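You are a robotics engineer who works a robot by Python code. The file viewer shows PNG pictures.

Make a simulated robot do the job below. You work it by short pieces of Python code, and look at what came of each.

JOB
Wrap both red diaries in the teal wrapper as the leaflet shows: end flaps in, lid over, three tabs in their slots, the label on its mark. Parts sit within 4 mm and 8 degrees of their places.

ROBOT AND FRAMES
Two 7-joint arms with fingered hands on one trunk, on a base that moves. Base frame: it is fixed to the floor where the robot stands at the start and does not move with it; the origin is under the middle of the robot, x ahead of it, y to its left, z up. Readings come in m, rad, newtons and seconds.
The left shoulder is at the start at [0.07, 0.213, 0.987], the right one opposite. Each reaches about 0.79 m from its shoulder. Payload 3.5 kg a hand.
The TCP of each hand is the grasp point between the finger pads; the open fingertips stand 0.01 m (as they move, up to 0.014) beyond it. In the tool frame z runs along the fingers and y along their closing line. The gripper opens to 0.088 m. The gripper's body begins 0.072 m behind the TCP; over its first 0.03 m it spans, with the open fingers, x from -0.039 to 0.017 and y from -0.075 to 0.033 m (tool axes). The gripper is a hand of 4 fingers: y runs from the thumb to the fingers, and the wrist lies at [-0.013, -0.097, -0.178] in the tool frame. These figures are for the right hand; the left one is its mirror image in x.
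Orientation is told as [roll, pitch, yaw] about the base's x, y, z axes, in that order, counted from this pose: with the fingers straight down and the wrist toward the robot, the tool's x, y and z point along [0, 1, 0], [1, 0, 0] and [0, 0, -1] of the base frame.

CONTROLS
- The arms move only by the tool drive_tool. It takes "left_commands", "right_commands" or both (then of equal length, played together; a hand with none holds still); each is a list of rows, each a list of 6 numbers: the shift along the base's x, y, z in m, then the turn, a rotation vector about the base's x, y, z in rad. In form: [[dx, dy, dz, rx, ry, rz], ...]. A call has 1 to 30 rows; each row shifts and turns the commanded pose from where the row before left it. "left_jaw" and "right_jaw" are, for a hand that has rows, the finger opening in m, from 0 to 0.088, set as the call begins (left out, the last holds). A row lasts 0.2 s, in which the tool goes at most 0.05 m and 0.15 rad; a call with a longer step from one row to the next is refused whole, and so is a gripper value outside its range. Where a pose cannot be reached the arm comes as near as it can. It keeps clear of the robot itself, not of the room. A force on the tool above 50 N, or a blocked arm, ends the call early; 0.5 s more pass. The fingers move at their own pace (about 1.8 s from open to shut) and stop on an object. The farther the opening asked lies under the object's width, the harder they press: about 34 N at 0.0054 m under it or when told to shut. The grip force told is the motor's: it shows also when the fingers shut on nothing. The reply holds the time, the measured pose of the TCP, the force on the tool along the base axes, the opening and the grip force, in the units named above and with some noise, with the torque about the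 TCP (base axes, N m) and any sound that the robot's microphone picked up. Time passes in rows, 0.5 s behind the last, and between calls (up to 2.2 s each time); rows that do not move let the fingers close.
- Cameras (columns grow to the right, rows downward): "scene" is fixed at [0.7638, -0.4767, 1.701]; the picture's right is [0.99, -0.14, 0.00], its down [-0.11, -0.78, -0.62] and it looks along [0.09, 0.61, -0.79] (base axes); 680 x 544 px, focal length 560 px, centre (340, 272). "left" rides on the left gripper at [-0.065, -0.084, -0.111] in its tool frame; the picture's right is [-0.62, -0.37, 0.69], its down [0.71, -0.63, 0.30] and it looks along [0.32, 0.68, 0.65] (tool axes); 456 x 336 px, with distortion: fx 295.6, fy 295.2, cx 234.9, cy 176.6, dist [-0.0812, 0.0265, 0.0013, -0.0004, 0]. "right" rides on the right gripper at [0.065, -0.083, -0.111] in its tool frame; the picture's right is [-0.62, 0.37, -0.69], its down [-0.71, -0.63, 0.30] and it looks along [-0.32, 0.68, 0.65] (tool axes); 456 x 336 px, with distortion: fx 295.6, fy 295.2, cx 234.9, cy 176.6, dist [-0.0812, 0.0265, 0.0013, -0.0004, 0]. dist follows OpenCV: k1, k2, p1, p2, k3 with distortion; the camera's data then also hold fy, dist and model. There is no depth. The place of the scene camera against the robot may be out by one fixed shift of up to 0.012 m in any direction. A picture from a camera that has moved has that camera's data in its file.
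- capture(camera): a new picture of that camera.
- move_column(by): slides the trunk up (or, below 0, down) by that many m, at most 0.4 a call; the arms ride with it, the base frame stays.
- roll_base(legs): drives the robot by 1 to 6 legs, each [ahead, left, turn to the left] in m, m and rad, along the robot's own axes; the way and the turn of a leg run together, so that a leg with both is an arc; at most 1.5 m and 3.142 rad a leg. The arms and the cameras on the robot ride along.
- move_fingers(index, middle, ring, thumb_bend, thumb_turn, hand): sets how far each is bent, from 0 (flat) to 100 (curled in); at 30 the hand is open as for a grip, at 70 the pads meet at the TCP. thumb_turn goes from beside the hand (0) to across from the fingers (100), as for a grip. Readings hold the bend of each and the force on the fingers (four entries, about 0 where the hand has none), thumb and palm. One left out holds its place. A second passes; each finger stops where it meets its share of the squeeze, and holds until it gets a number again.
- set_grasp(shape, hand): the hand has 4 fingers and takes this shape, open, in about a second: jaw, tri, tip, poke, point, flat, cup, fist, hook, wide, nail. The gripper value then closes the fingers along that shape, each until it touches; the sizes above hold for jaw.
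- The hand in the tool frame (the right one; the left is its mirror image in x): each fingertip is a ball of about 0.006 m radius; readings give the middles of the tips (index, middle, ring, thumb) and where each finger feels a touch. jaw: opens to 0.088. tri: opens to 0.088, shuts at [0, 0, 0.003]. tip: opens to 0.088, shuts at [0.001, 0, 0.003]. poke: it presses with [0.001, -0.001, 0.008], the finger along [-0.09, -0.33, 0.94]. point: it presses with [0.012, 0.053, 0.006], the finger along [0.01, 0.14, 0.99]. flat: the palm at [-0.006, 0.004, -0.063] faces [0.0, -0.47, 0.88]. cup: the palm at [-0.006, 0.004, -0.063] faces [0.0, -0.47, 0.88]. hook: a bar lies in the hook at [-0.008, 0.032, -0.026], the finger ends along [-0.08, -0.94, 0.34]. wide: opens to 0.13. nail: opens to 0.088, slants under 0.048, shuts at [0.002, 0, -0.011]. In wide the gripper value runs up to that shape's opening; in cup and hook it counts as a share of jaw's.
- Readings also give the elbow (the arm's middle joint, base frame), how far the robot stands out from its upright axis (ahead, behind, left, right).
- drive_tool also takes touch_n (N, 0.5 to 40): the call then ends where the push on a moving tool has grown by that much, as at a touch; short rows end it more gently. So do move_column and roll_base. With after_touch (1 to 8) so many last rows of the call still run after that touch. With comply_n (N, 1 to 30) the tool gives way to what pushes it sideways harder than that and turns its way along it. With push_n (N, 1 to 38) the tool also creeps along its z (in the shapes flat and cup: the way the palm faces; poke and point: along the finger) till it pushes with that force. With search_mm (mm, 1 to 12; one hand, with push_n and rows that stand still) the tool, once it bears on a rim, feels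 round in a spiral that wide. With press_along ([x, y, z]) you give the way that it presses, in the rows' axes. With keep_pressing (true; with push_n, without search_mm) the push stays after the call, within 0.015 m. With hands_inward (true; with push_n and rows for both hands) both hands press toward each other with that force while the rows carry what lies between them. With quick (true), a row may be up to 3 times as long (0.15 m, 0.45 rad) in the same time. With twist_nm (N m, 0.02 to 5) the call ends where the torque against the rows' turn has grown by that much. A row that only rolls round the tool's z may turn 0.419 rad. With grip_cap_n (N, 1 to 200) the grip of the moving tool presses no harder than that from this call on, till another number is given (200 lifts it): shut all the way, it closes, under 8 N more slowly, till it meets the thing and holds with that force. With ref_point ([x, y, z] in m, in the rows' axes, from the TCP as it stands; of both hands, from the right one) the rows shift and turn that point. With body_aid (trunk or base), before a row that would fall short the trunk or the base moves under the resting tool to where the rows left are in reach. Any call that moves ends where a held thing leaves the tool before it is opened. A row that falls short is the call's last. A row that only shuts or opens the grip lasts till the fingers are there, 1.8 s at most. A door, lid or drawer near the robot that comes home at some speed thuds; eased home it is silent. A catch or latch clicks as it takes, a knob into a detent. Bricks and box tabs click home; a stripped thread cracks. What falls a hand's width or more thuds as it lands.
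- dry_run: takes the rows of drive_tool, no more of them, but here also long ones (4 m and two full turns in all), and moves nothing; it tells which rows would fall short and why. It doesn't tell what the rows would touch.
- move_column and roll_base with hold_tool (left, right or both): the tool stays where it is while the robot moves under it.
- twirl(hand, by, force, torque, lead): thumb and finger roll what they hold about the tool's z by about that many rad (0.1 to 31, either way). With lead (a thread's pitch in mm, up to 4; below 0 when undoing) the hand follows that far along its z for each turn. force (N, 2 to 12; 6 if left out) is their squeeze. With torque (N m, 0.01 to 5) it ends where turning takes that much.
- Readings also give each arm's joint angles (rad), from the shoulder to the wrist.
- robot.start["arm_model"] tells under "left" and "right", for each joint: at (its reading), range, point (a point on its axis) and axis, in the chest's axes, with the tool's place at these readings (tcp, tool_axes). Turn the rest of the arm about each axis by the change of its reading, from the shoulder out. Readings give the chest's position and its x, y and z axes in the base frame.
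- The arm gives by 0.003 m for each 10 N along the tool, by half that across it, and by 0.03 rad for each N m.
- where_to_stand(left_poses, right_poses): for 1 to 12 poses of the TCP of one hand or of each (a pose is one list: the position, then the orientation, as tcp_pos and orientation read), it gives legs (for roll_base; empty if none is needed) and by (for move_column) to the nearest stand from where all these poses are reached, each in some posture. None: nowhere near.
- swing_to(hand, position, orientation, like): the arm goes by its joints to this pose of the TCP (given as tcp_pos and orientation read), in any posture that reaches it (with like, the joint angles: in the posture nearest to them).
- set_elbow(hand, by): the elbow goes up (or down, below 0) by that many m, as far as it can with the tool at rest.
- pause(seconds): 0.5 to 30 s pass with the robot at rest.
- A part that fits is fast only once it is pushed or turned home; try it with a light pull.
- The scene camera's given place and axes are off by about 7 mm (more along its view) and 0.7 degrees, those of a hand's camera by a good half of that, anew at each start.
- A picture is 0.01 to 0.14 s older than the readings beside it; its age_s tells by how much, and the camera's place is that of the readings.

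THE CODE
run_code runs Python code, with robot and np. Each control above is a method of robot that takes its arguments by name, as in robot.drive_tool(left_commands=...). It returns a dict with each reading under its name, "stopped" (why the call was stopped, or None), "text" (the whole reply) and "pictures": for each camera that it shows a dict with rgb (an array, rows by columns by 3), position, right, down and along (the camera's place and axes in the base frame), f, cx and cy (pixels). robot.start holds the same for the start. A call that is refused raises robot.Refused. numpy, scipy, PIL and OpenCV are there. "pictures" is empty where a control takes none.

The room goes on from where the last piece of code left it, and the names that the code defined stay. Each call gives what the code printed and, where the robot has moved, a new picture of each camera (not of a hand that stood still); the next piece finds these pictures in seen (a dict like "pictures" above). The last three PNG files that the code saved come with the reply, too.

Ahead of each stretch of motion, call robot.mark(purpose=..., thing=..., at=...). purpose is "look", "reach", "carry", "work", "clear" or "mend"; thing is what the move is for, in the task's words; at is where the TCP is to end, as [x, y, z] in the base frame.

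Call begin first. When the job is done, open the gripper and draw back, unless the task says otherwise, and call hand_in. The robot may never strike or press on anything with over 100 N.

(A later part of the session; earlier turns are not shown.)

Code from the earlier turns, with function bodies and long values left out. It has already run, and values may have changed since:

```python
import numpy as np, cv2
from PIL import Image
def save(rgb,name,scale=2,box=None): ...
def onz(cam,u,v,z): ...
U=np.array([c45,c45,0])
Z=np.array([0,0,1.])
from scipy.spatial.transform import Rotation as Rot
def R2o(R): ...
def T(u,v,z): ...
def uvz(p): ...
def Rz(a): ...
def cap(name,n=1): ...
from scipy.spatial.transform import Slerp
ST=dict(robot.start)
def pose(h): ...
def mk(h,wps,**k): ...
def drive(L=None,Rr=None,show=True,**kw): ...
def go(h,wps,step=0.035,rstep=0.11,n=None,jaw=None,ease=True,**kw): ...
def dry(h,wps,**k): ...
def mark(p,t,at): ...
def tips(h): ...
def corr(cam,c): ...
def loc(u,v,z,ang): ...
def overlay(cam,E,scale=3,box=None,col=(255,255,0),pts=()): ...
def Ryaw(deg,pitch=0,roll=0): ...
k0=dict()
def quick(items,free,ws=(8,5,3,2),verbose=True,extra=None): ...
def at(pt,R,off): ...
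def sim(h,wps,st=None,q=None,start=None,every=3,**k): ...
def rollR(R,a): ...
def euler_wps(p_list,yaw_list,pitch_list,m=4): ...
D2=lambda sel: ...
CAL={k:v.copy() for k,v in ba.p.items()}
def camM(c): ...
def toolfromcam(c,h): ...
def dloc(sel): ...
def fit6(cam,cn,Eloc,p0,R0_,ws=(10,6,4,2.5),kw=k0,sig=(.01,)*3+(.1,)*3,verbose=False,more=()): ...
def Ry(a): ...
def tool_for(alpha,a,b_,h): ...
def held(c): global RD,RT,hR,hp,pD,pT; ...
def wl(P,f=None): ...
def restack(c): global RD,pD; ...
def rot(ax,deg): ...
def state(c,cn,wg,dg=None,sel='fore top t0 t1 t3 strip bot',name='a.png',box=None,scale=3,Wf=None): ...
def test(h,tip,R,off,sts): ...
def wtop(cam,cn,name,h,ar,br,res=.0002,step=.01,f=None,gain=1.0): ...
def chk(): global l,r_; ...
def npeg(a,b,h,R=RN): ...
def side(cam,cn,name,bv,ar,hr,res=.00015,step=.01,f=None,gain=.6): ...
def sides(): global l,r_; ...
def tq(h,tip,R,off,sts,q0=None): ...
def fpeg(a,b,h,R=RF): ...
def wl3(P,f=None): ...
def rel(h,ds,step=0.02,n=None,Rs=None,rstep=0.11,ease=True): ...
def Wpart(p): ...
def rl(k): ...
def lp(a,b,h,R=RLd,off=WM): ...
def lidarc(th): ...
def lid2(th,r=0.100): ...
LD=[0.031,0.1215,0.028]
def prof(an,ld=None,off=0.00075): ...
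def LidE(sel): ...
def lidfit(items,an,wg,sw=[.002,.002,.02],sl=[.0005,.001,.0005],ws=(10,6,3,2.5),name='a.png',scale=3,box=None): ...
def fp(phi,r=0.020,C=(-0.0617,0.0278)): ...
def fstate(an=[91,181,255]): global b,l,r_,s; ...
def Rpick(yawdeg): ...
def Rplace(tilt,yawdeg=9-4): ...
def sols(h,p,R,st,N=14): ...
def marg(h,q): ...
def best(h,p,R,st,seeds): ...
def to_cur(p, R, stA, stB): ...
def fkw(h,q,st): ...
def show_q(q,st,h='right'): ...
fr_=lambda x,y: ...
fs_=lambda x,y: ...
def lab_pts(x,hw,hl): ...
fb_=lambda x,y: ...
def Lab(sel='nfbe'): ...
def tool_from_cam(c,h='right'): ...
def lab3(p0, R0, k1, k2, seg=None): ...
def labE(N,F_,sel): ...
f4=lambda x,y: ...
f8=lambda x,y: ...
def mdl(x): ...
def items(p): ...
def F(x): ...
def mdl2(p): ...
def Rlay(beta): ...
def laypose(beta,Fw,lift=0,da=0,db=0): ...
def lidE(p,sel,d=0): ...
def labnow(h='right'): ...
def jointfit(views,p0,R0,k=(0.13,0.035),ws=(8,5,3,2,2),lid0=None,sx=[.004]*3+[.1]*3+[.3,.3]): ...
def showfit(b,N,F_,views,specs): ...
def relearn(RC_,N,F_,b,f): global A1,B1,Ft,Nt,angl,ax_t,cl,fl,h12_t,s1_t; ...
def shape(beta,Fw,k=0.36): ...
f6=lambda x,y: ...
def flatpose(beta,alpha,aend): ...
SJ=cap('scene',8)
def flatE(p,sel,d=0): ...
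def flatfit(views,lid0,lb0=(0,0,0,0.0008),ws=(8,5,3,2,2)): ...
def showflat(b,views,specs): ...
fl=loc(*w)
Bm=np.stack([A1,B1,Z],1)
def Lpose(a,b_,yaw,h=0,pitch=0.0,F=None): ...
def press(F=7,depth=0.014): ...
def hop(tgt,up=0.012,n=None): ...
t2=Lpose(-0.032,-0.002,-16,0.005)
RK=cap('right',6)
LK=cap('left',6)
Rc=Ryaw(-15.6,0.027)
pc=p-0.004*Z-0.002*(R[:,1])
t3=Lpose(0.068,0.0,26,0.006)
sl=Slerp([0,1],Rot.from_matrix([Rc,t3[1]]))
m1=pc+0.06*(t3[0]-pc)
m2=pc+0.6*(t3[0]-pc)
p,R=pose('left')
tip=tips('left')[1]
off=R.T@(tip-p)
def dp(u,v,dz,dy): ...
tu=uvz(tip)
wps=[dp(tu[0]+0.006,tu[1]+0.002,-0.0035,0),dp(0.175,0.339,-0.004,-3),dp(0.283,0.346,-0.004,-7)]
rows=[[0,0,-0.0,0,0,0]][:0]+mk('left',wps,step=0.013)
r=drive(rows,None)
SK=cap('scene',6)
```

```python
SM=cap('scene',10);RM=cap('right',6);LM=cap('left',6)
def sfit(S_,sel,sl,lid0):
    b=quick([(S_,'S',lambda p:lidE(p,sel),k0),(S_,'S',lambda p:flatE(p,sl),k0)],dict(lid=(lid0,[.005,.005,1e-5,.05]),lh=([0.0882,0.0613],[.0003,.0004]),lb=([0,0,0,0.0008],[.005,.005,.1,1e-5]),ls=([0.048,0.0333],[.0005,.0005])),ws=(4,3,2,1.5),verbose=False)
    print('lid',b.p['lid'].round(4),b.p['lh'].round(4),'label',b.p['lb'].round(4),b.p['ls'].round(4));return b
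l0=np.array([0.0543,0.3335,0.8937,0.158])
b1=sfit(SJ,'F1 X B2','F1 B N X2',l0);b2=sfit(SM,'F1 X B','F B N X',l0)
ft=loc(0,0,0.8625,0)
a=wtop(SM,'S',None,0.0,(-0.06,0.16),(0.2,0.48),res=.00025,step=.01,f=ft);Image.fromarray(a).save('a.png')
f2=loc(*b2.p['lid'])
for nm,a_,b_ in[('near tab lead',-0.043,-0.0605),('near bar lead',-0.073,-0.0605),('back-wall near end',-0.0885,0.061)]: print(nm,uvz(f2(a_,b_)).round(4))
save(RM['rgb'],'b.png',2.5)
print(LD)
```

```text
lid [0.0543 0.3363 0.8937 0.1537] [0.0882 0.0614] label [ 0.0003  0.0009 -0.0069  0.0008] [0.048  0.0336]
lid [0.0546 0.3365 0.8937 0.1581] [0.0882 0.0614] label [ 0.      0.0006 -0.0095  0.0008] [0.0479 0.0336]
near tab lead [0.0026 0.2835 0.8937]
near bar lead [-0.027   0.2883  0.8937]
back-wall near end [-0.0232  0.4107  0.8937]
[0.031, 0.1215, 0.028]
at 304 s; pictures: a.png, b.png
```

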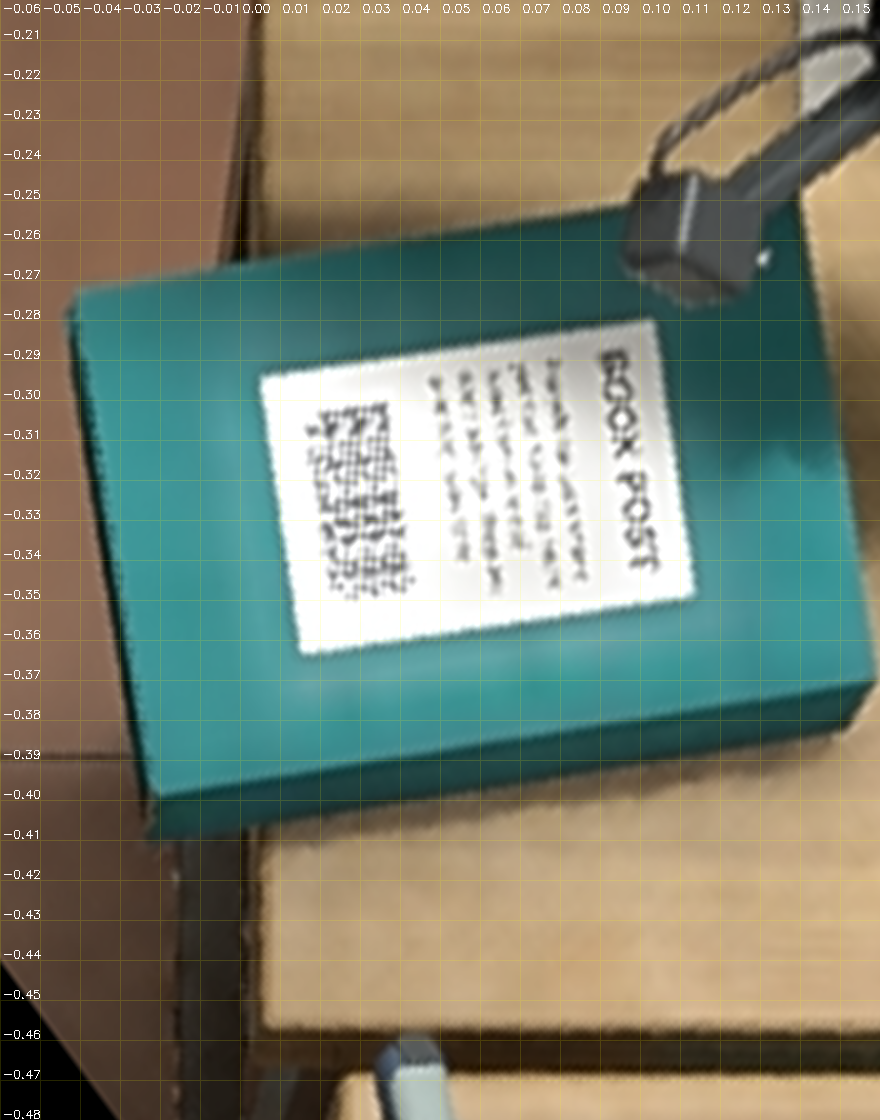

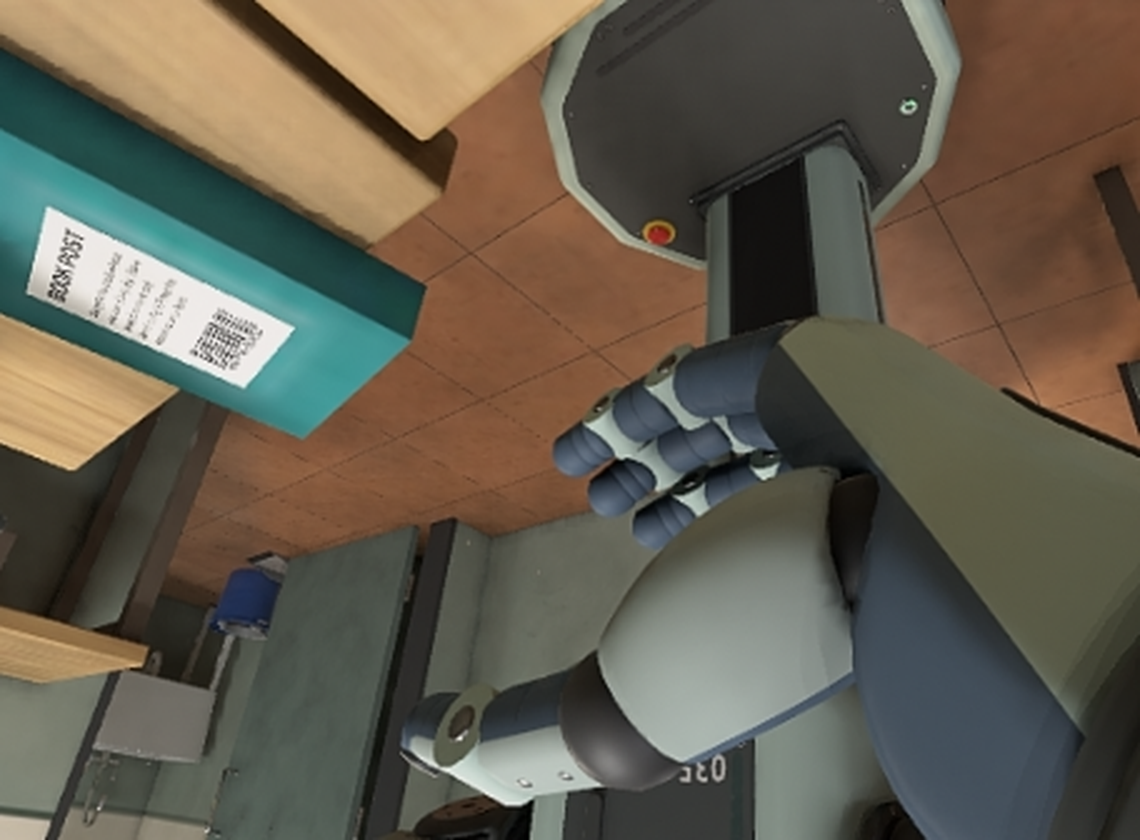

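```python
FTL=np.array([[-0.0101,0.0822,-0.0217],[0.0087,0.0890,-0.0160],[0.0267,0.0821,-0.0198]]);print(ST['left_fingertips'])
PC=np.array([0.0540,0.3360,0.158])   # parcel centre u,v,angle in the robot's frame
TH=0.4
def pushpose(pc,gap=0,zt=0.8715,e=-0.005,th=TH):
    f=loc(pc[0],pc[1],0,pc[2]);n=f(1,0)-f(0,0)
    d=FTL[1]-FTL[2];off=np.degrees(np.arctan2(d[1]*np.cos(th)-d[2]*np.sin(th),0.018))
    R=Ryaw(45+np.degrees(pc[2])-off,th);mid=(FTL[1]+FTL[2])/2
    p=at(f(-0.0895-0.006-gap,e),R,mid);p[2]=zt-(R@FTL[1])[2];return p,R
def arc(pc,L,k,n):
    out=[];pc=np.array(pc,float)
    for i in range(n):
        a=pc[2]-k*L/n/2;pc=pc+[L/n*np.cos(a),-L/n*np.sin(a),-k*L/n];out.append(pc)
    return out
A_=arc(PC,0.07,2.4,4);B_=arc(A_[-1],0.082,0,2);print(np.round(A_+B_,4))
p0,R0_=pushpose(PC,gap=0.008)
f=loc(PC[0],PC[1],0,PC[2]);print(((FTL@R0_.T+p0-f(0,0))@np.stack([f(1,0)-f(0,0),f(0,1)-f(0,0),Z],1)).round(4))
p,R=pose('left');tip=tips('left')[1];sl=Slerp([0,1],Rot.from_matrix([R,R0_]));tip0=p0+R0_@FTL[1]
def wpt(u,v,z,s_): Rr=sl(s_).as_matrix();return at(T(u,v,z),Rr,FTL[1]),Rr
t0=uvz(tip0)
wL=[wpt(0.25,0.345,0.912,0.1),wpt(0.15,0.346,0.925,0.4),wpt(-0.02,t0[1],0.922,0.92),wpt(t0[0]-0.004,t0[1],0.90,1),(p0,R0_)]
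q=sim('left',wL,step=0.03,every=2)
q=sim('left',[pushpose(x) for x in A_+B_],q=q,start=(p0,R0_),every=2)
dry('left',wL+[pushpose(x) for x in A_+B_],step=0.035)
```

```text
[[-0.0101, 0.0802, -0.021], [0.0092, 0.089, -0.016], [0.0269, 0.0826, -0.0195], [-0.034, 0.0484, -0.0403]]
[[ 0.0713  0.3336  0.116 ]
 [ 0.0888  0.3319  0.074 ]
 [ 0.1062  0.331   0.032 ]
 [ 0.1237  0.3308 -0.01  ]
 [ 0.1647  0.3312 -0.01  ]
 [ 0.2057  0.3317 -0.01  ]]
[[-0.1123  0.0214  0.8794]
 [-0.1035  0.0043  0.8715]
 [-0.1035 -0.0143  0.8777]]
0 [ 1.98  0.1   0.76  1.25  0.47 -0.14 -0.65] 0.0000 0.000 tcp [0.198 0.313 0.87 ] j6 [0.12 0.26 1.05] j5 [0.07 0.24 1.1 ] elb [-0.09  0.11  1.19]
2 [ 2.08  0.12  0.79  1.38  0.55 -0.14 -0.57] 0.0000 0.000 tcp [0.17  0.316 0.897] j6 [0.09 0.27 1.08] j5 [0.05 0.25 1.13] elb [-0.1   0.11  1.22]
4 [ 2.18  0.14  0.84  1.55  0.65 -0.13 -0.45] 0.0000 0.000 tcp [0.128 0.32  0.912] j6 [0.06 0.28 1.1 ] j5 [0.02 0.26 1.15] elb [-0.11  0.1   1.24]
6 [ 2.27  0.15  0.91  1.75  0.76 -0.13 -0.26] 0.0000 0.000 tcp [0.068 0.325 0.923] j6 [0.01 0.29 1.11] j5 [-0.03  0.28  1.17] elb [-0.13  0.1   1.27]
8 [ 2.35  0.13  1.    1.93  0.85 -0.17 -0.02] 0.0000 0.000 tcp [0.001 0.335 0.931] j6 [-0.05  0.31  1.13] j5 [-0.08  0.3   1.19] elb [-0.15  0.11  1.29]
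10 [ 2.42  0.1   1.12  2.07  0.92 -0.25  0.22] 0.0000 0.000 tcp [-0.064  0.347  0.938] j6 [-0.1   0.32  1.14] j5 [-0.14  0.31  1.2 ] elb [-0.16  0.12  1.3 ]
12 [ 2.45  0.07  1.21  2.16  0.94 -0.32  0.41] 0.0000 0.000 tcp [-0.114  0.354  0.939] j6 [-0.14  0.34  1.14] j5 [-0.17  0.32  1.2 ] elb [-0.17  0.13  1.31]
14 [ 2.41  0.01  1.23  2.23  0.93 -0.26  0.54] 0.0000 0.000 tcp [-0.14   0.356  0.911] j6 [-0.16  0.34  1.11] j5 [-0.19  0.33  1.18] elb [-0.16  0.15  1.3 ]
15 [ 2.36 -0.02  1.19  2.22  0.92 -0.2   0.54] 0.0000 0.000 tcp [-0.136  0.356  0.891] j6 [-0.15  0.34  1.09] j5 [-0.18  0.33  1.16] elb [-0.15  0.15  1.29]
0 [ 2.36 -0.02  1.19  2.22  0.92 -0.2   0.54] 0.0000 0.000 tcp [-0.136  0.356  0.891] j6 [-0.15  0.34  1.09] j5 [-0.18  0.33  1.16] elb [-0.15  0.15  1.29]
2 [ 2.33  0.08  1.08  2.14  0.88 -0.19  0.26] 0.0000 0.000 tcp [-0.092  0.334  0.891] j6 [-0.11  0.32  1.09] j5 [-0.14  0.31  1.16] elb [-0.14  0.12  1.28]
4 [ 2.28  0.12  0.96  1.93  0.84 -0.25 -0.06] 0.0000 0.000 tcp [-0.026  0.319  0.891] j6 [-0.04  0.3   1.09] j5 [-0.08  0.29  1.16] elb [-0.13  0.11  1.27]
6 [ 2.24  0.08  0.89  1.72  0.81 -0.33 -0.19] 0.0000 0.000 tcp [0.023 0.319 0.891] j6 [0.01 0.3  1.09] j5 [-0.03  0.3   1.15] elb [-0.12  0.12  1.26]
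every row is in reach
left fingertips at the last pose, as now bent (base frame): [[0.619, -0.094, 0.881], [0.615, -0.074, 0.874], [0.601, -0.061, 0.878], [0.611, -0.126, 0.911]]
at 304 s; pictures: scene
```

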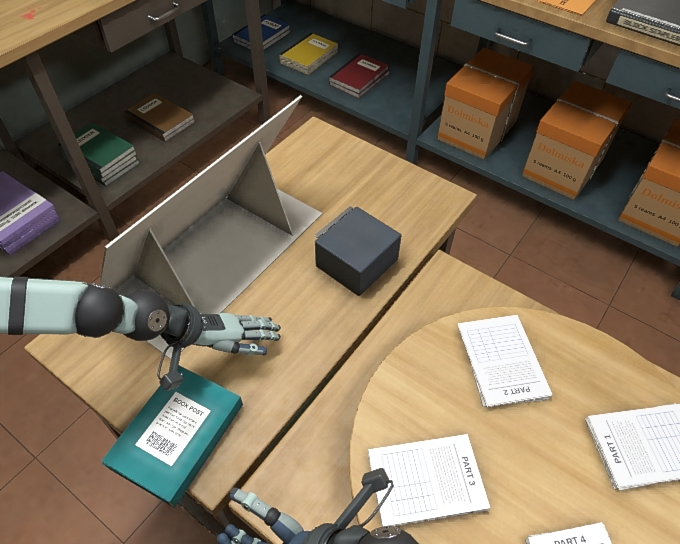

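```python
mark('mend','teal wrapper',p0)
r=go('left',wL,step=0.032)
f=loc(PC[0],PC[1],0,PC[2]);Bp=np.stack([f(1,0)-f(0,0),f(0,1)-f(0,0),Z],1)
print(((tips('left')-f(0,0))@Bp).round(4))
SN=cap('scene',6);LN=cap('left',6);save(SN['rgb'],'a.png',5,(40,340,260,544));save(LN['rgb'],'b.png',2.5)
```

```text
t 307.9 stopped: None
  left uvz [-0.1385  0.355   0.8913] ori [0.002, 0.399, 0.677] F [0.6, 0.1, 0.3] T [-0.03, 0.03, -0.01] w 0.03 gf 0.1 ff [0.1, 0.0, 0.0, 0.0, 0.0, 0.0] q [2.339, -0.003, 1.225, 2.236, 0.969, -0.194, 0.548]
  > left joints allow a turn about the tool's z of: [3.491, -0.524]
[[-0.1166  0.0198  0.8795]
 [-0.1055  0.0028  0.8715]
 [-0.1056 -0.0152  0.878 ]
 [-0.1439  0.0372  0.9096]]
at 308 s; pictures: scene, left, a.png, b.png
```

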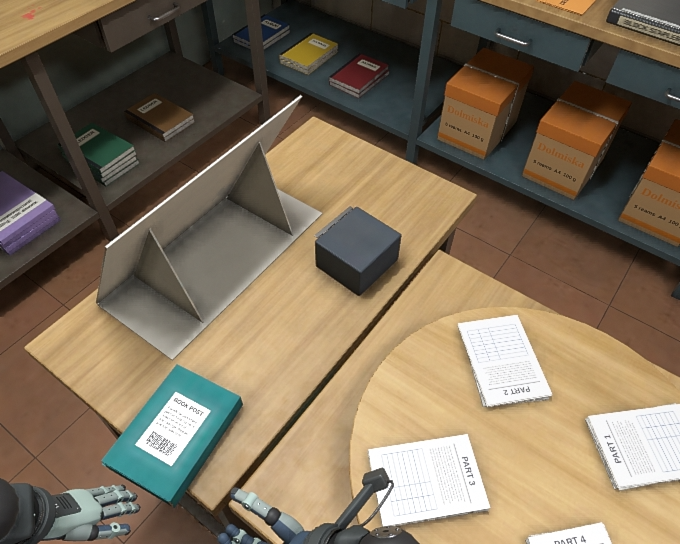

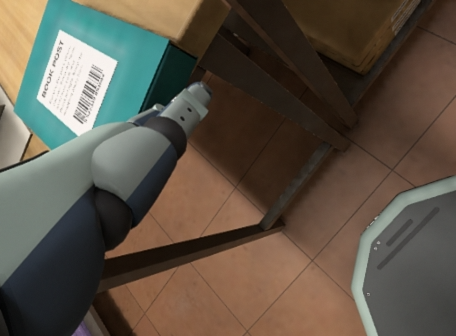

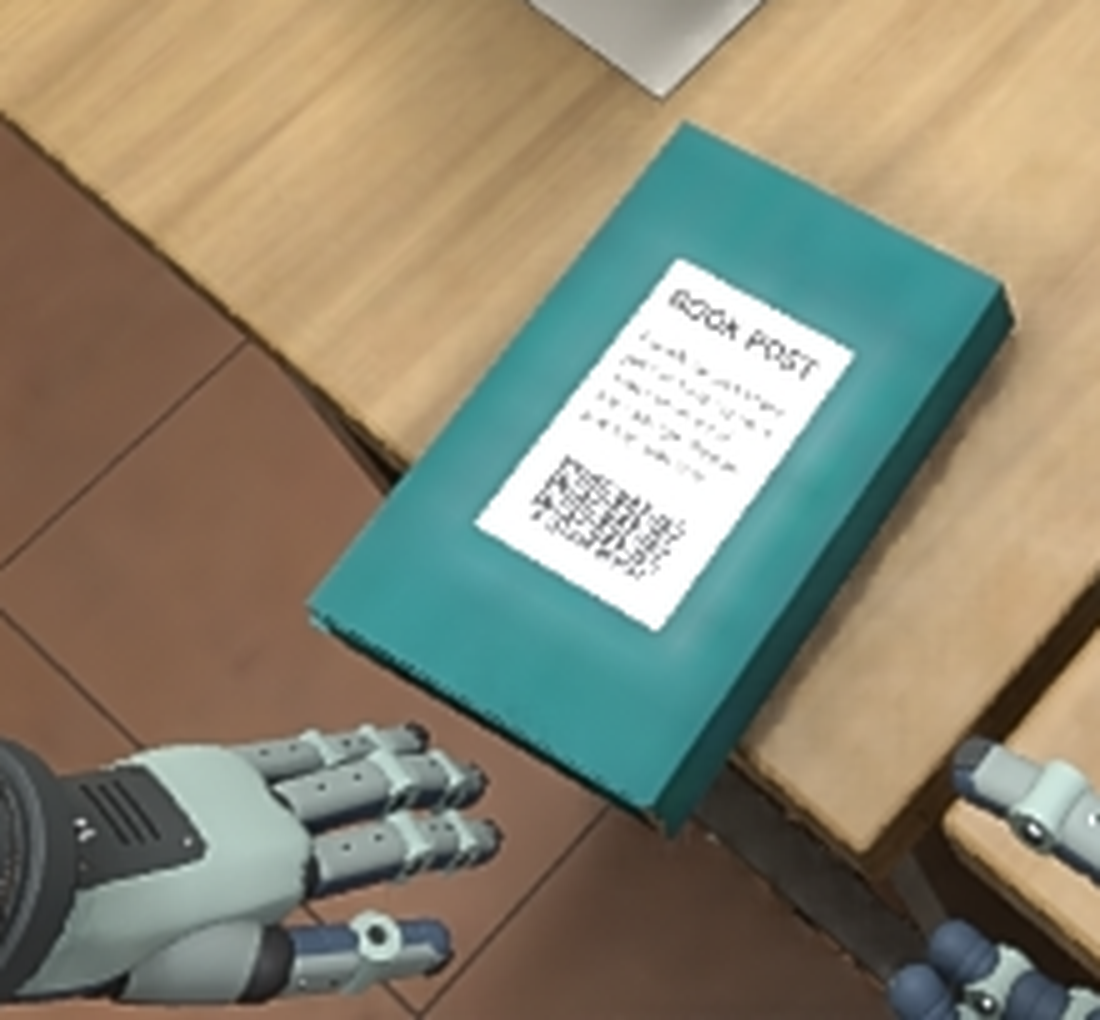

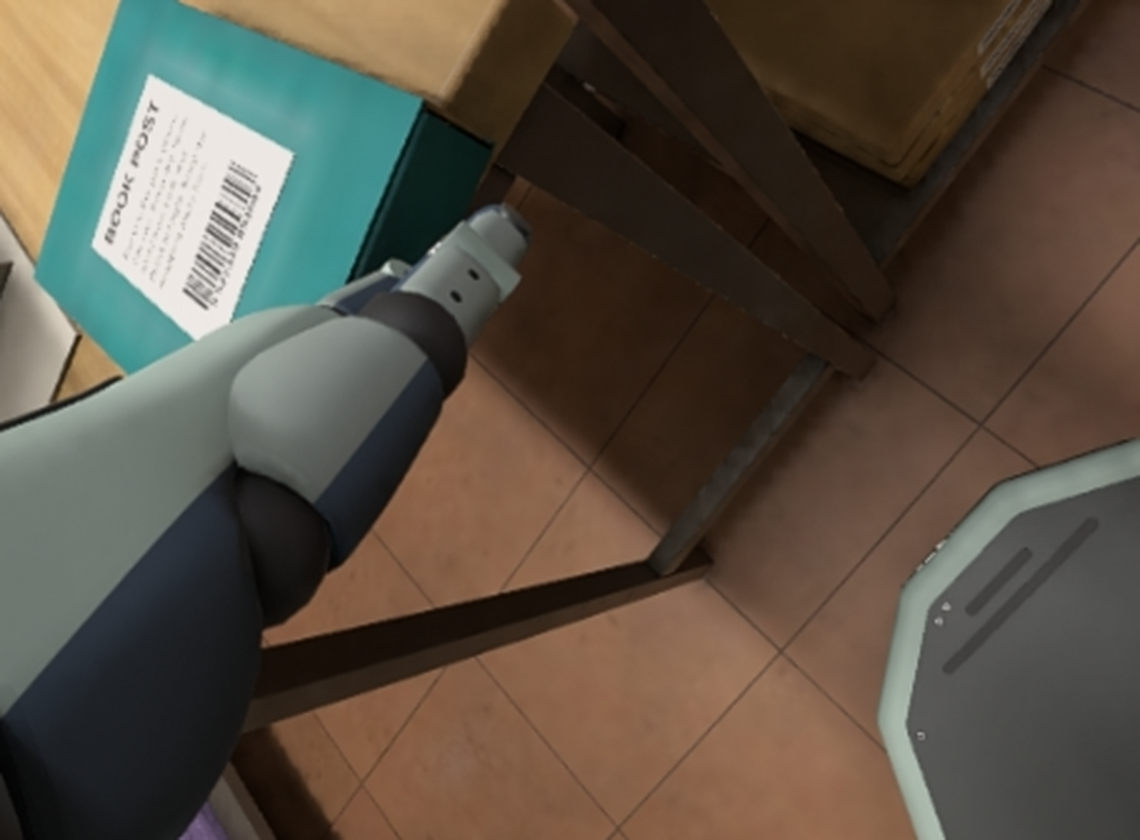

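```python
wp=[pushpose(PC),pushpose(A_[0])]
mark('work','teal wrapper',pushpose(B_[-1])[0])
r=go('left',wp,step=0.005,ease=False,touch_n=3.5)
print(((tips('left')-f(0,0))@Bp).round(4))
SN=cap('scene',8);LN=cap('left',6);save(SN['rgb'],'a.png',5,(40,340,260,544));save(LN['rgb'],'b.png',4,(0,0,260,220))
l0=np.array([0.0546,0.3365,0.8937,0.158])
```

```text
t 309.6 stopped: None
  left uvz [-0.1105  0.3445  0.8917] ori [0.003, 0.402, 0.64] F [-1.1, -0.9, 0.3] T [-0.11, 0.03, 0.03] w 0.03 gf 0.7 ff [0.1, 0.1, 1.4, 0.1, 0.0, 0.1] q [2.323, 0.049, 1.154, 2.176, 0.946, -0.197, 0.386]
  > left joints allow a turn about the tool's z of: [3.491, -0.698]
[[-0.0885  0.0167  0.8796]
 [-0.0756  0.0012  0.8724]
 [-0.0703 -0.0174  0.8812]
 [-0.1164  0.0331  0.9098]]
at 310 s; pictures: scene, left, a.png, b.png
```

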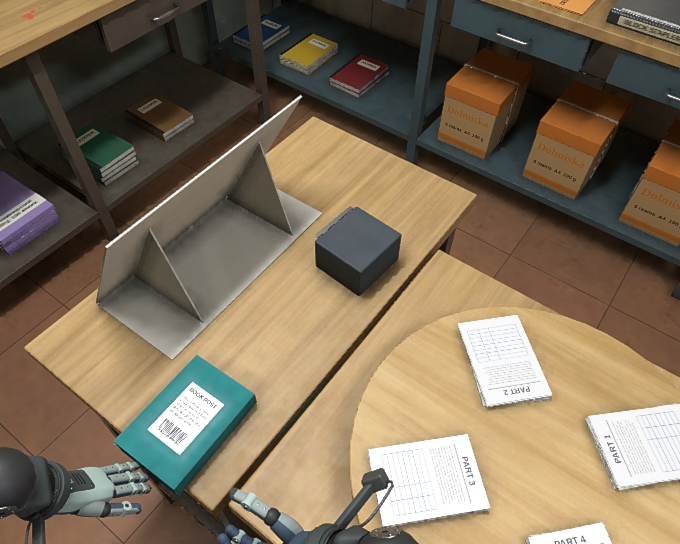

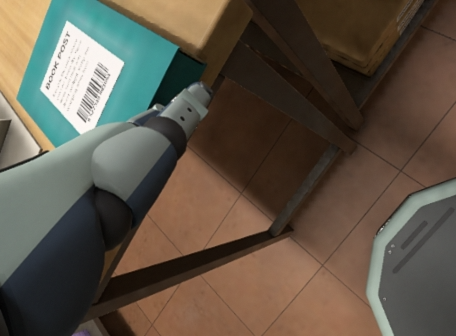

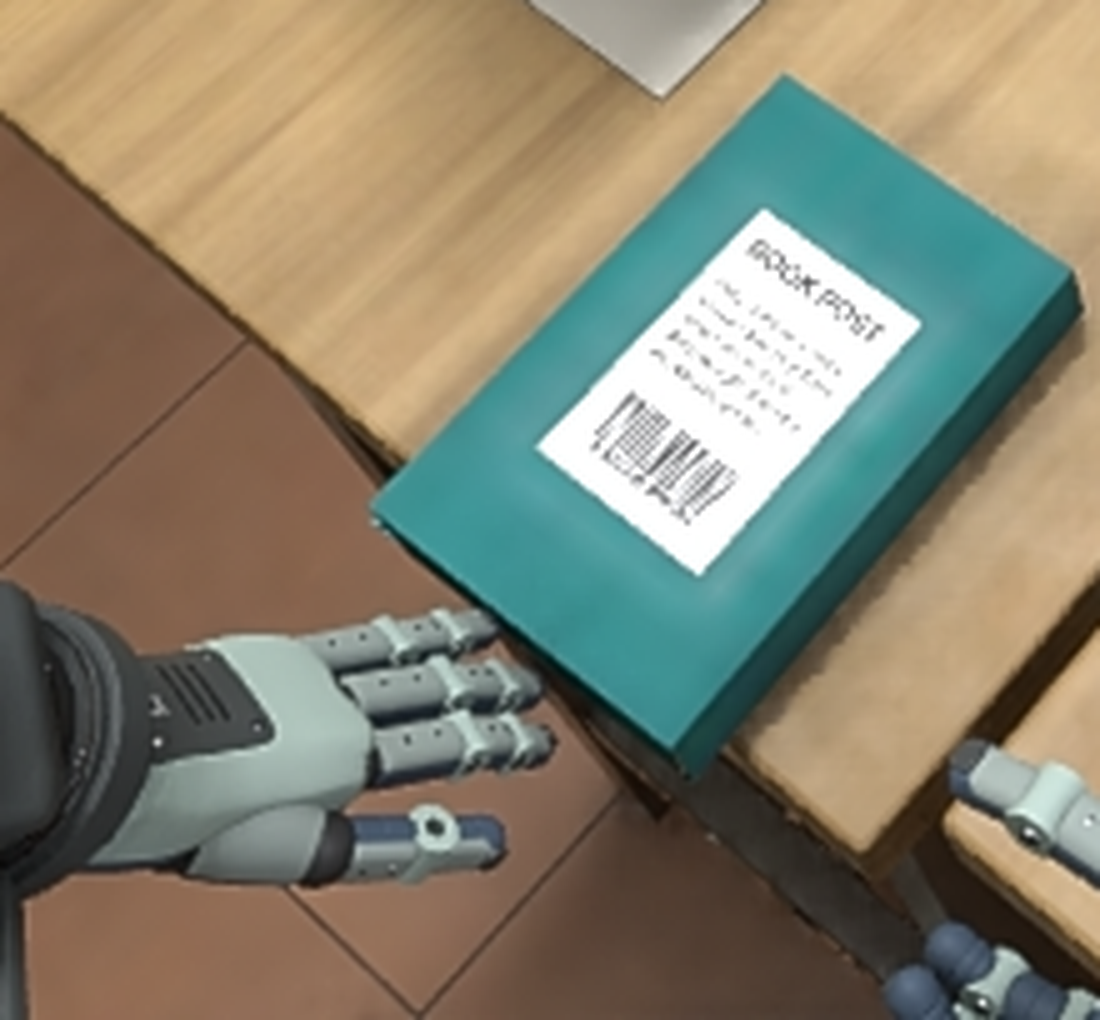

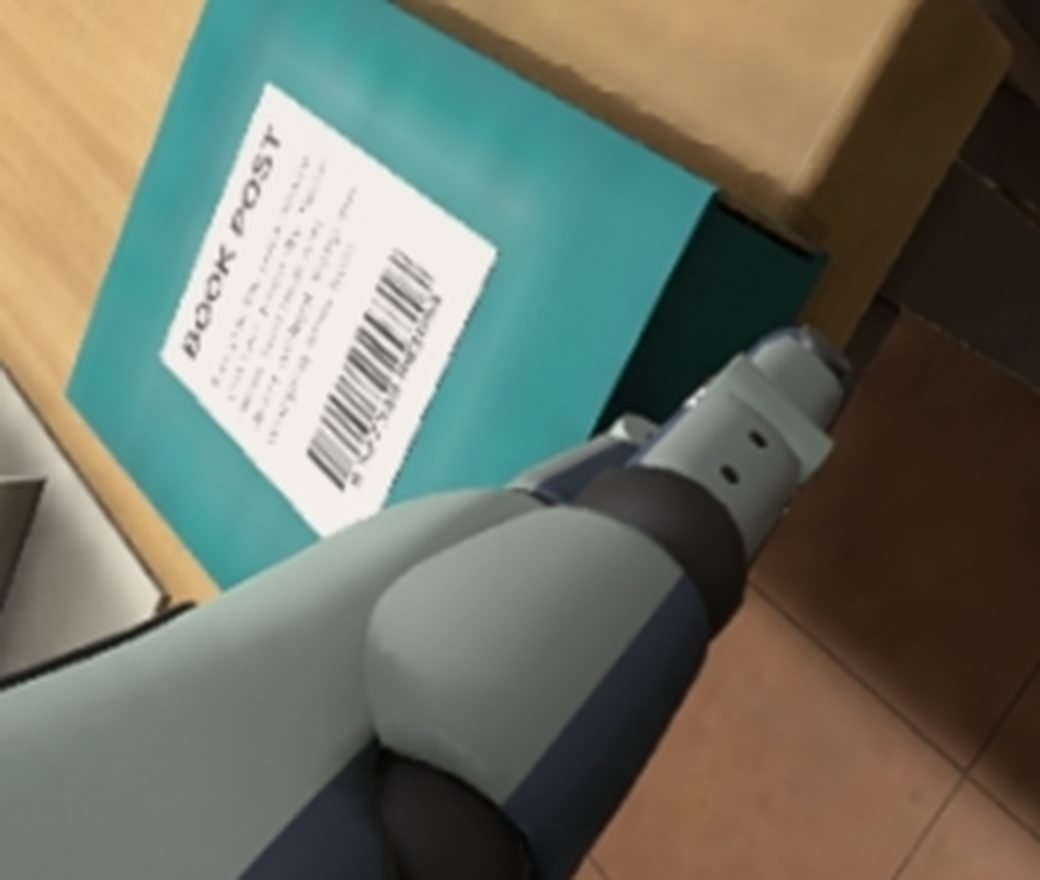

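```python
cS=corr(SN,CAL['S']);f5=lambda x,y:((x+.5)/5-.5+40,(y+.5)/5-.5+340)
C4=np.array([uvz(onz(cS,*f5(*xy),0.8937)) for xy in[(371,507),(785,73),(1072,270),(675,750)]]);c0=C4.mean(0);dd=(C4[1]-C4[0]+C4[2]-C4[3]);l0=np.r_[c0,np.arctan2(-dd[1],dd[0])]
b2=sfit(SN,'F X B','F B N X',l0)
LN=cap('left',12)
views=[(SN,'S','F X B','F B N X',.004),(LN,'L','X B','B N X F',.002)]
b=flatfit(views,b2.p['lid']-[0.001,0,0.003,0])
g=dict(LN);g['rgb']=(255*(LN['rgb']/255.)**0.45).astype(np.uint8)
fL=loc(*b.p['lid']);d=b.p['d1']
E=[(fL(-0.0885,0.0614)+d,fL(-0.0885,0.0614,-0.031)+d),(fL(-0.0885,0.0614,-0.031)+d,fL(-0.0885,-0.0614,-0.031)+d)]+lidE(b.p,'N B',d)
Image.fromarray(overlay(corr(g,CAL['L']),E,12,(140,30,225,115))).save('a.png')
save(g['rgb'],'b.png',12,(140,30,225,115))
print(((tips('left')-fL(0,0))@np.stack([fL(1,0)-fL(0,0),fL(0,1)-fL(0,0),Z],1)).round(4),ST['left_bend'],ST['left_touch'])
```

```text
lid [0.0773 0.3398 0.8937 0.0328] [0.0882 0.0613] label [ 0.0003  0.0004 -0.0084  0.0008] [0.048  0.0336]
[(73, 0.04), (69, 0.1), (35, 0.11), (92, 0.07)]
lid [0.0785 0.3377 0.8903 0.0321] +- [0.0021 0.0018 0.0009 0.0045]
lh [0.0884 0.0614] +- [0.0005 0.0003]
lb [ 0.0004  0.0005 -0.011   0.0007] +- [0.0008 0.0004 0.007  0.0003]
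ls [0.0479 0.0336] +- [0.0003 0.0002]
d0 [ 0.0003 -0.0018  0.0022] +- [0.0019 0.002  0.0031]
d1 [-0.0001  0.0009 -0.0021] +- [0.0017 0.0017 0.001 ]
[[-0.1101  0.0252 -0.0107]
 [-0.0993  0.0082 -0.0179]
 [-0.0963 -0.0109 -0.0091]
 [-0.1358  0.045   0.0194]] [1.0, 0.0, 0.0, 70.0, 0.0] [None, None, [0.0318, 0.092, -0.0259], None]
at 310 s; pictures: a.png, b.png
```

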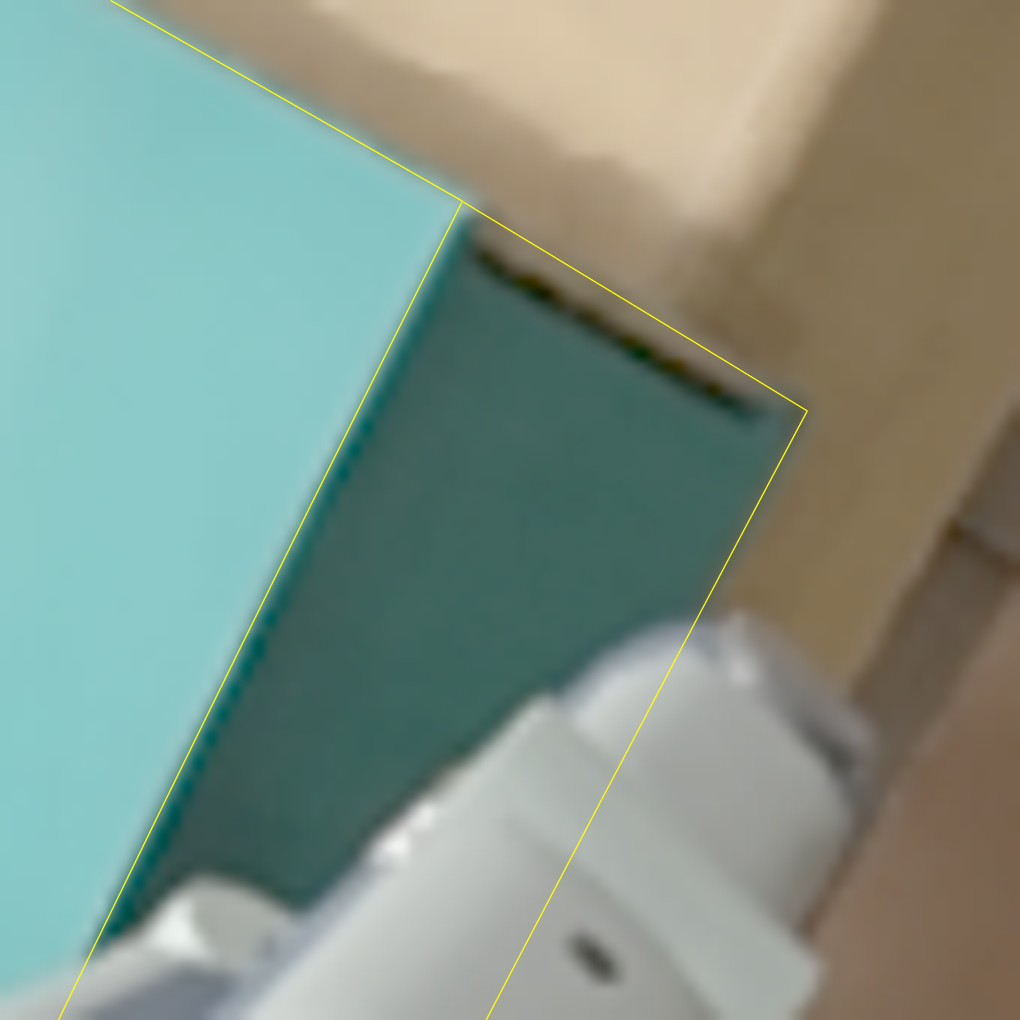

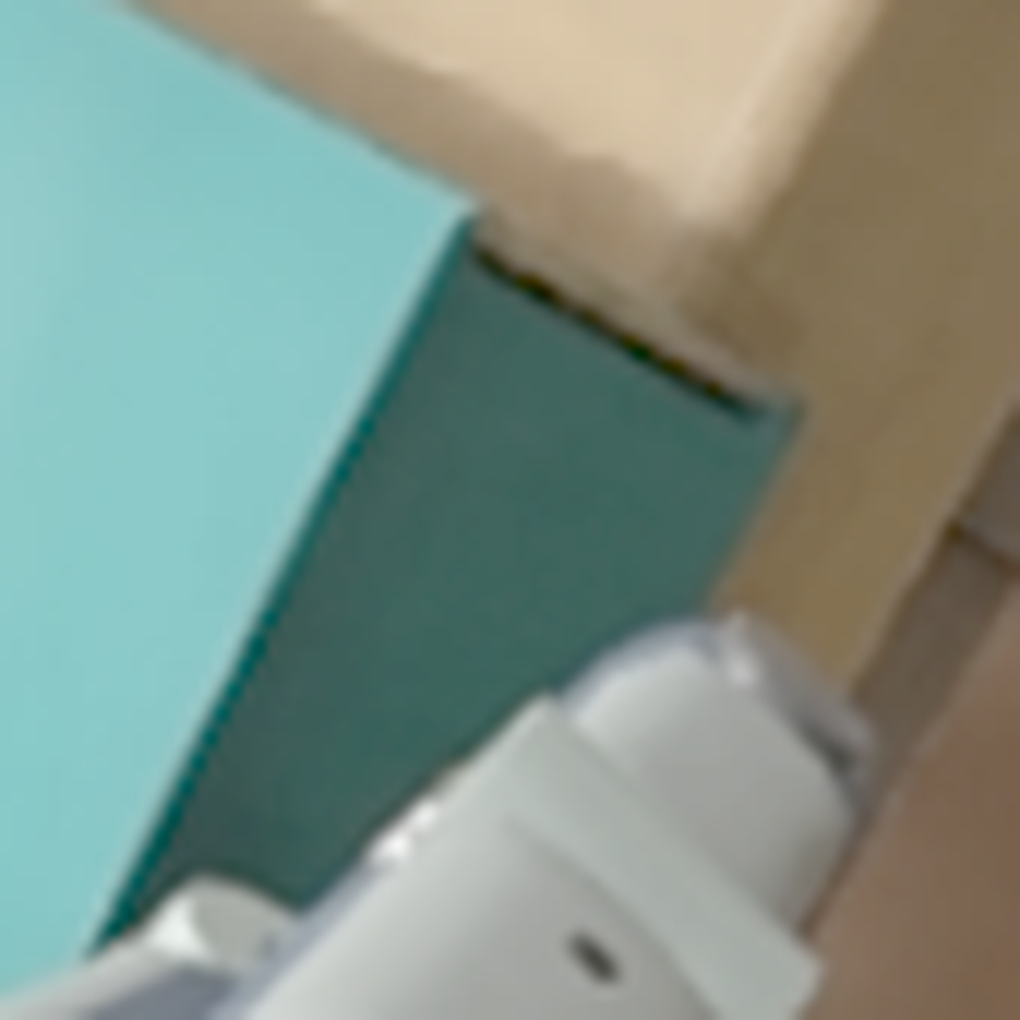

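```python
p,R=pose('left');TT=np.array(ST['left_fingertips']);tp=tips('left');print(uvz(tp).round(4))
n=fL(1,0)-fL(0,0);bb=fL(0,1)-fL(0,0)
dv=tp[2]-tp[1];want=-bb*np.sqrt(dv@dv-0.002**2)+0.002*Z
ax=np.cross(dv,want);Rn=Rot.from_rotvec(ax/np.linalg.norm(ax)*np.arcsin(np.linalg.norm(ax)/(dv@dv))).as_matrix()@R
mid=(TT[1]+TT[2])/2;m0=p+R@mid;m0=m0+n*0.0015
def pp_(s_,dyaw,db=0):
    R1=Rz(np.radians(dyaw))@Rn;m=m0+n*s_+bb*db;m[2]=0.8727;return at(m,R1,mid),R1
wp=[pp_(0.022,0),pp_(0.07,-1.2,0.0),pp_(0.128,-1.8,0.001)]
for pq_,Rq_ in wp: print(uvz(TT@Rq_.T+pq_).round(4).tolist())
print(R2o(Rn));sim('left',wp,step=0.013,rstep=0.09,every=3)
rows=mk('left',wp,step=0.013,rstep=0.09);print(len(rows),robot.dry_run(left_commands=rows)['text'])
```

```text
[[-0.0308  0.3664  0.8796]
 [-0.0205  0.349   0.8724]
 [-0.0181  0.3299  0.8812]
 [-0.0558  0.387   0.9098]]
[[-0.0037, 0.3646, 0.8843], [0.0045, 0.3493, 0.8717], [0.0038, 0.3282, 0.8737], [-0.0271, 0.3775, 0.9195]]
[[0.0437, 0.3629, 0.8843], [0.0523, 0.3477, 0.8717], [0.052, 0.3266, 0.8737], [0.0201, 0.3752, 0.9195]]
[[0.1015, 0.3619, 0.8843], [0.1102, 0.3469, 0.8717], [0.1102, 0.3257, 0.8737], [0.0777, 0.374, 0.9195]]
[-0.3513  0.3308  0.6541]
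0 [ 2.32  0.05  1.15  2.17  0.94 -0.2   0.38] 0.0000 0.000 tcp [-0.11   0.345  0.892] j6 [-0.13  0.33  1.09] j5 [-0.16  0.32  1.16] elb [-0.14  0.13  1.28]
3 [ 2.27  0.16  1.13  2.23  0.88 -0.06  0.42] 0.0000 0.000 tcp [-0.102  0.349  0.89 ] j6 [-0.12  0.3   1.09] j5 [-0.15  0.29  1.15] elb [-0.13  0.1   1.27]
6 [2.2  0.31 1.09 2.26 0.78 0.09 0.39] 0.0000 0.000 tcp [-0.082  0.351  0.888] j6 [-0.11  0.27  1.07] j5 [-0.13  0.25  1.14] elb [-0.13  0.06  1.25]
9 [2.16 0.33 1.05 2.1  0.75 0.01 0.22] 0.0000 0.000 tcp [-0.039  0.348  0.888] j6 [-0.07  0.27  1.07] j5 [-0.09  0.25  1.14] elb [-0.12  0.05  1.24]
12 [ 2.14  0.32  1.02  1.97  0.73 -0.05  0.11] 0.0000 0.000 tcp [-0.005  0.347  0.888] j6 [-0.03  0.27  1.07] j5 [-0.06  0.24  1.14] elb [-0.12  0.05  1.23]
15 [ 2.12  0.31  1.01  1.86  0.71 -0.11  0.04] 0.0000 0.000 tcp [0.02  0.346 0.888] j6 [-0.01  0.27  1.07] j5 [-0.03  0.24  1.14] elb [-0.11  0.06  1.23]
15 every row is in reach
left fingertips at the last pose, as now bent (base frame): [[0.629, -0.1, 0.886], [0.624, -0.083, 0.873], [0.61, -0.067, 0.875], [0.62, -0.125, 0.921]]
at 310 s; pictures: scene
```

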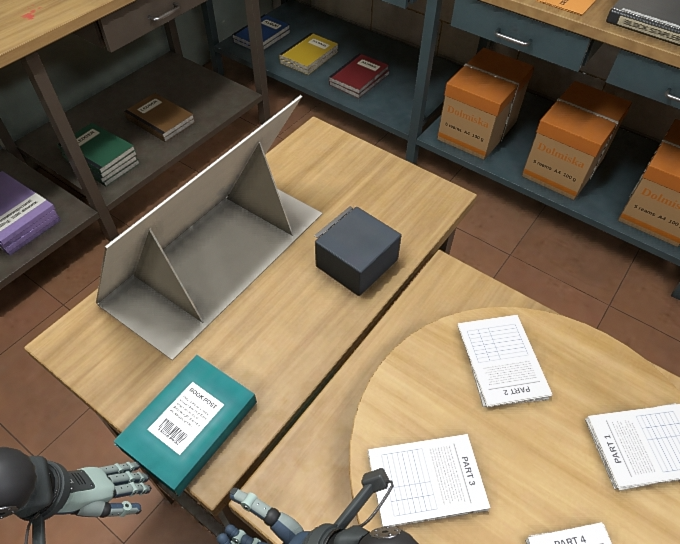

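```python
rows=mk('left',wp,step=0.012,rstep=0.07,ease=False)
k=int(np.argmax(np.cumsum([np.dot(x[:3],U) for x in rows])>0.025))+1;print(len(rows),k)
r=drive(rows[:k],None,touch_n=3.0)
print(uvz(tips('left')).round(4).tolist())
if not r['stopped']:
    r=drive(rows[k:],None);print(uvz(tips('left')).round(4).tolist())
SP=cap('scene',8);LP_=cap('left',8);save(SP['rgb'],'a.png',4.5,(80,260,330,510));save(LP_['rgb'],'b.png',4,(0,0,260,220))
```

```text
15 6
t 310.8 stopped: stopped in row 3 (left hand): the force on the tool changed by as much as was asked; the commanded pose now lies on the row's line, as far along as the tool got
  left uvz [-0.1096  0.3475  0.8924] ori [-0.07, 0.385, 0.639] F [-0.4, 0.5, 0.0] T [0.02, 0.03, -0.01] w 0.03 gf 0.0 ff [0.1, 0.0, 0.0, 0.0, 0.0, 0.0] q [2.311, 0.094, 1.152, 2.213, 0.916, -0.134, 0.421]
  > left joints allow a turn about the tool's z of: [3.665, -0.873]
  > stopped in row 3 (left hand): the force on the tool changed by as much as was asked; the commanded pose now lies on the row's line, as far along as the tool got
[[-0.0293, 0.368, 0.8823], [-0.0194, 0.3509, 0.874], [-0.0235, 0.3316, 0.8782], [-0.0539, 0.3871, 0.9137]]
at 311 s; pictures: scene, left, a.png, b.png
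```

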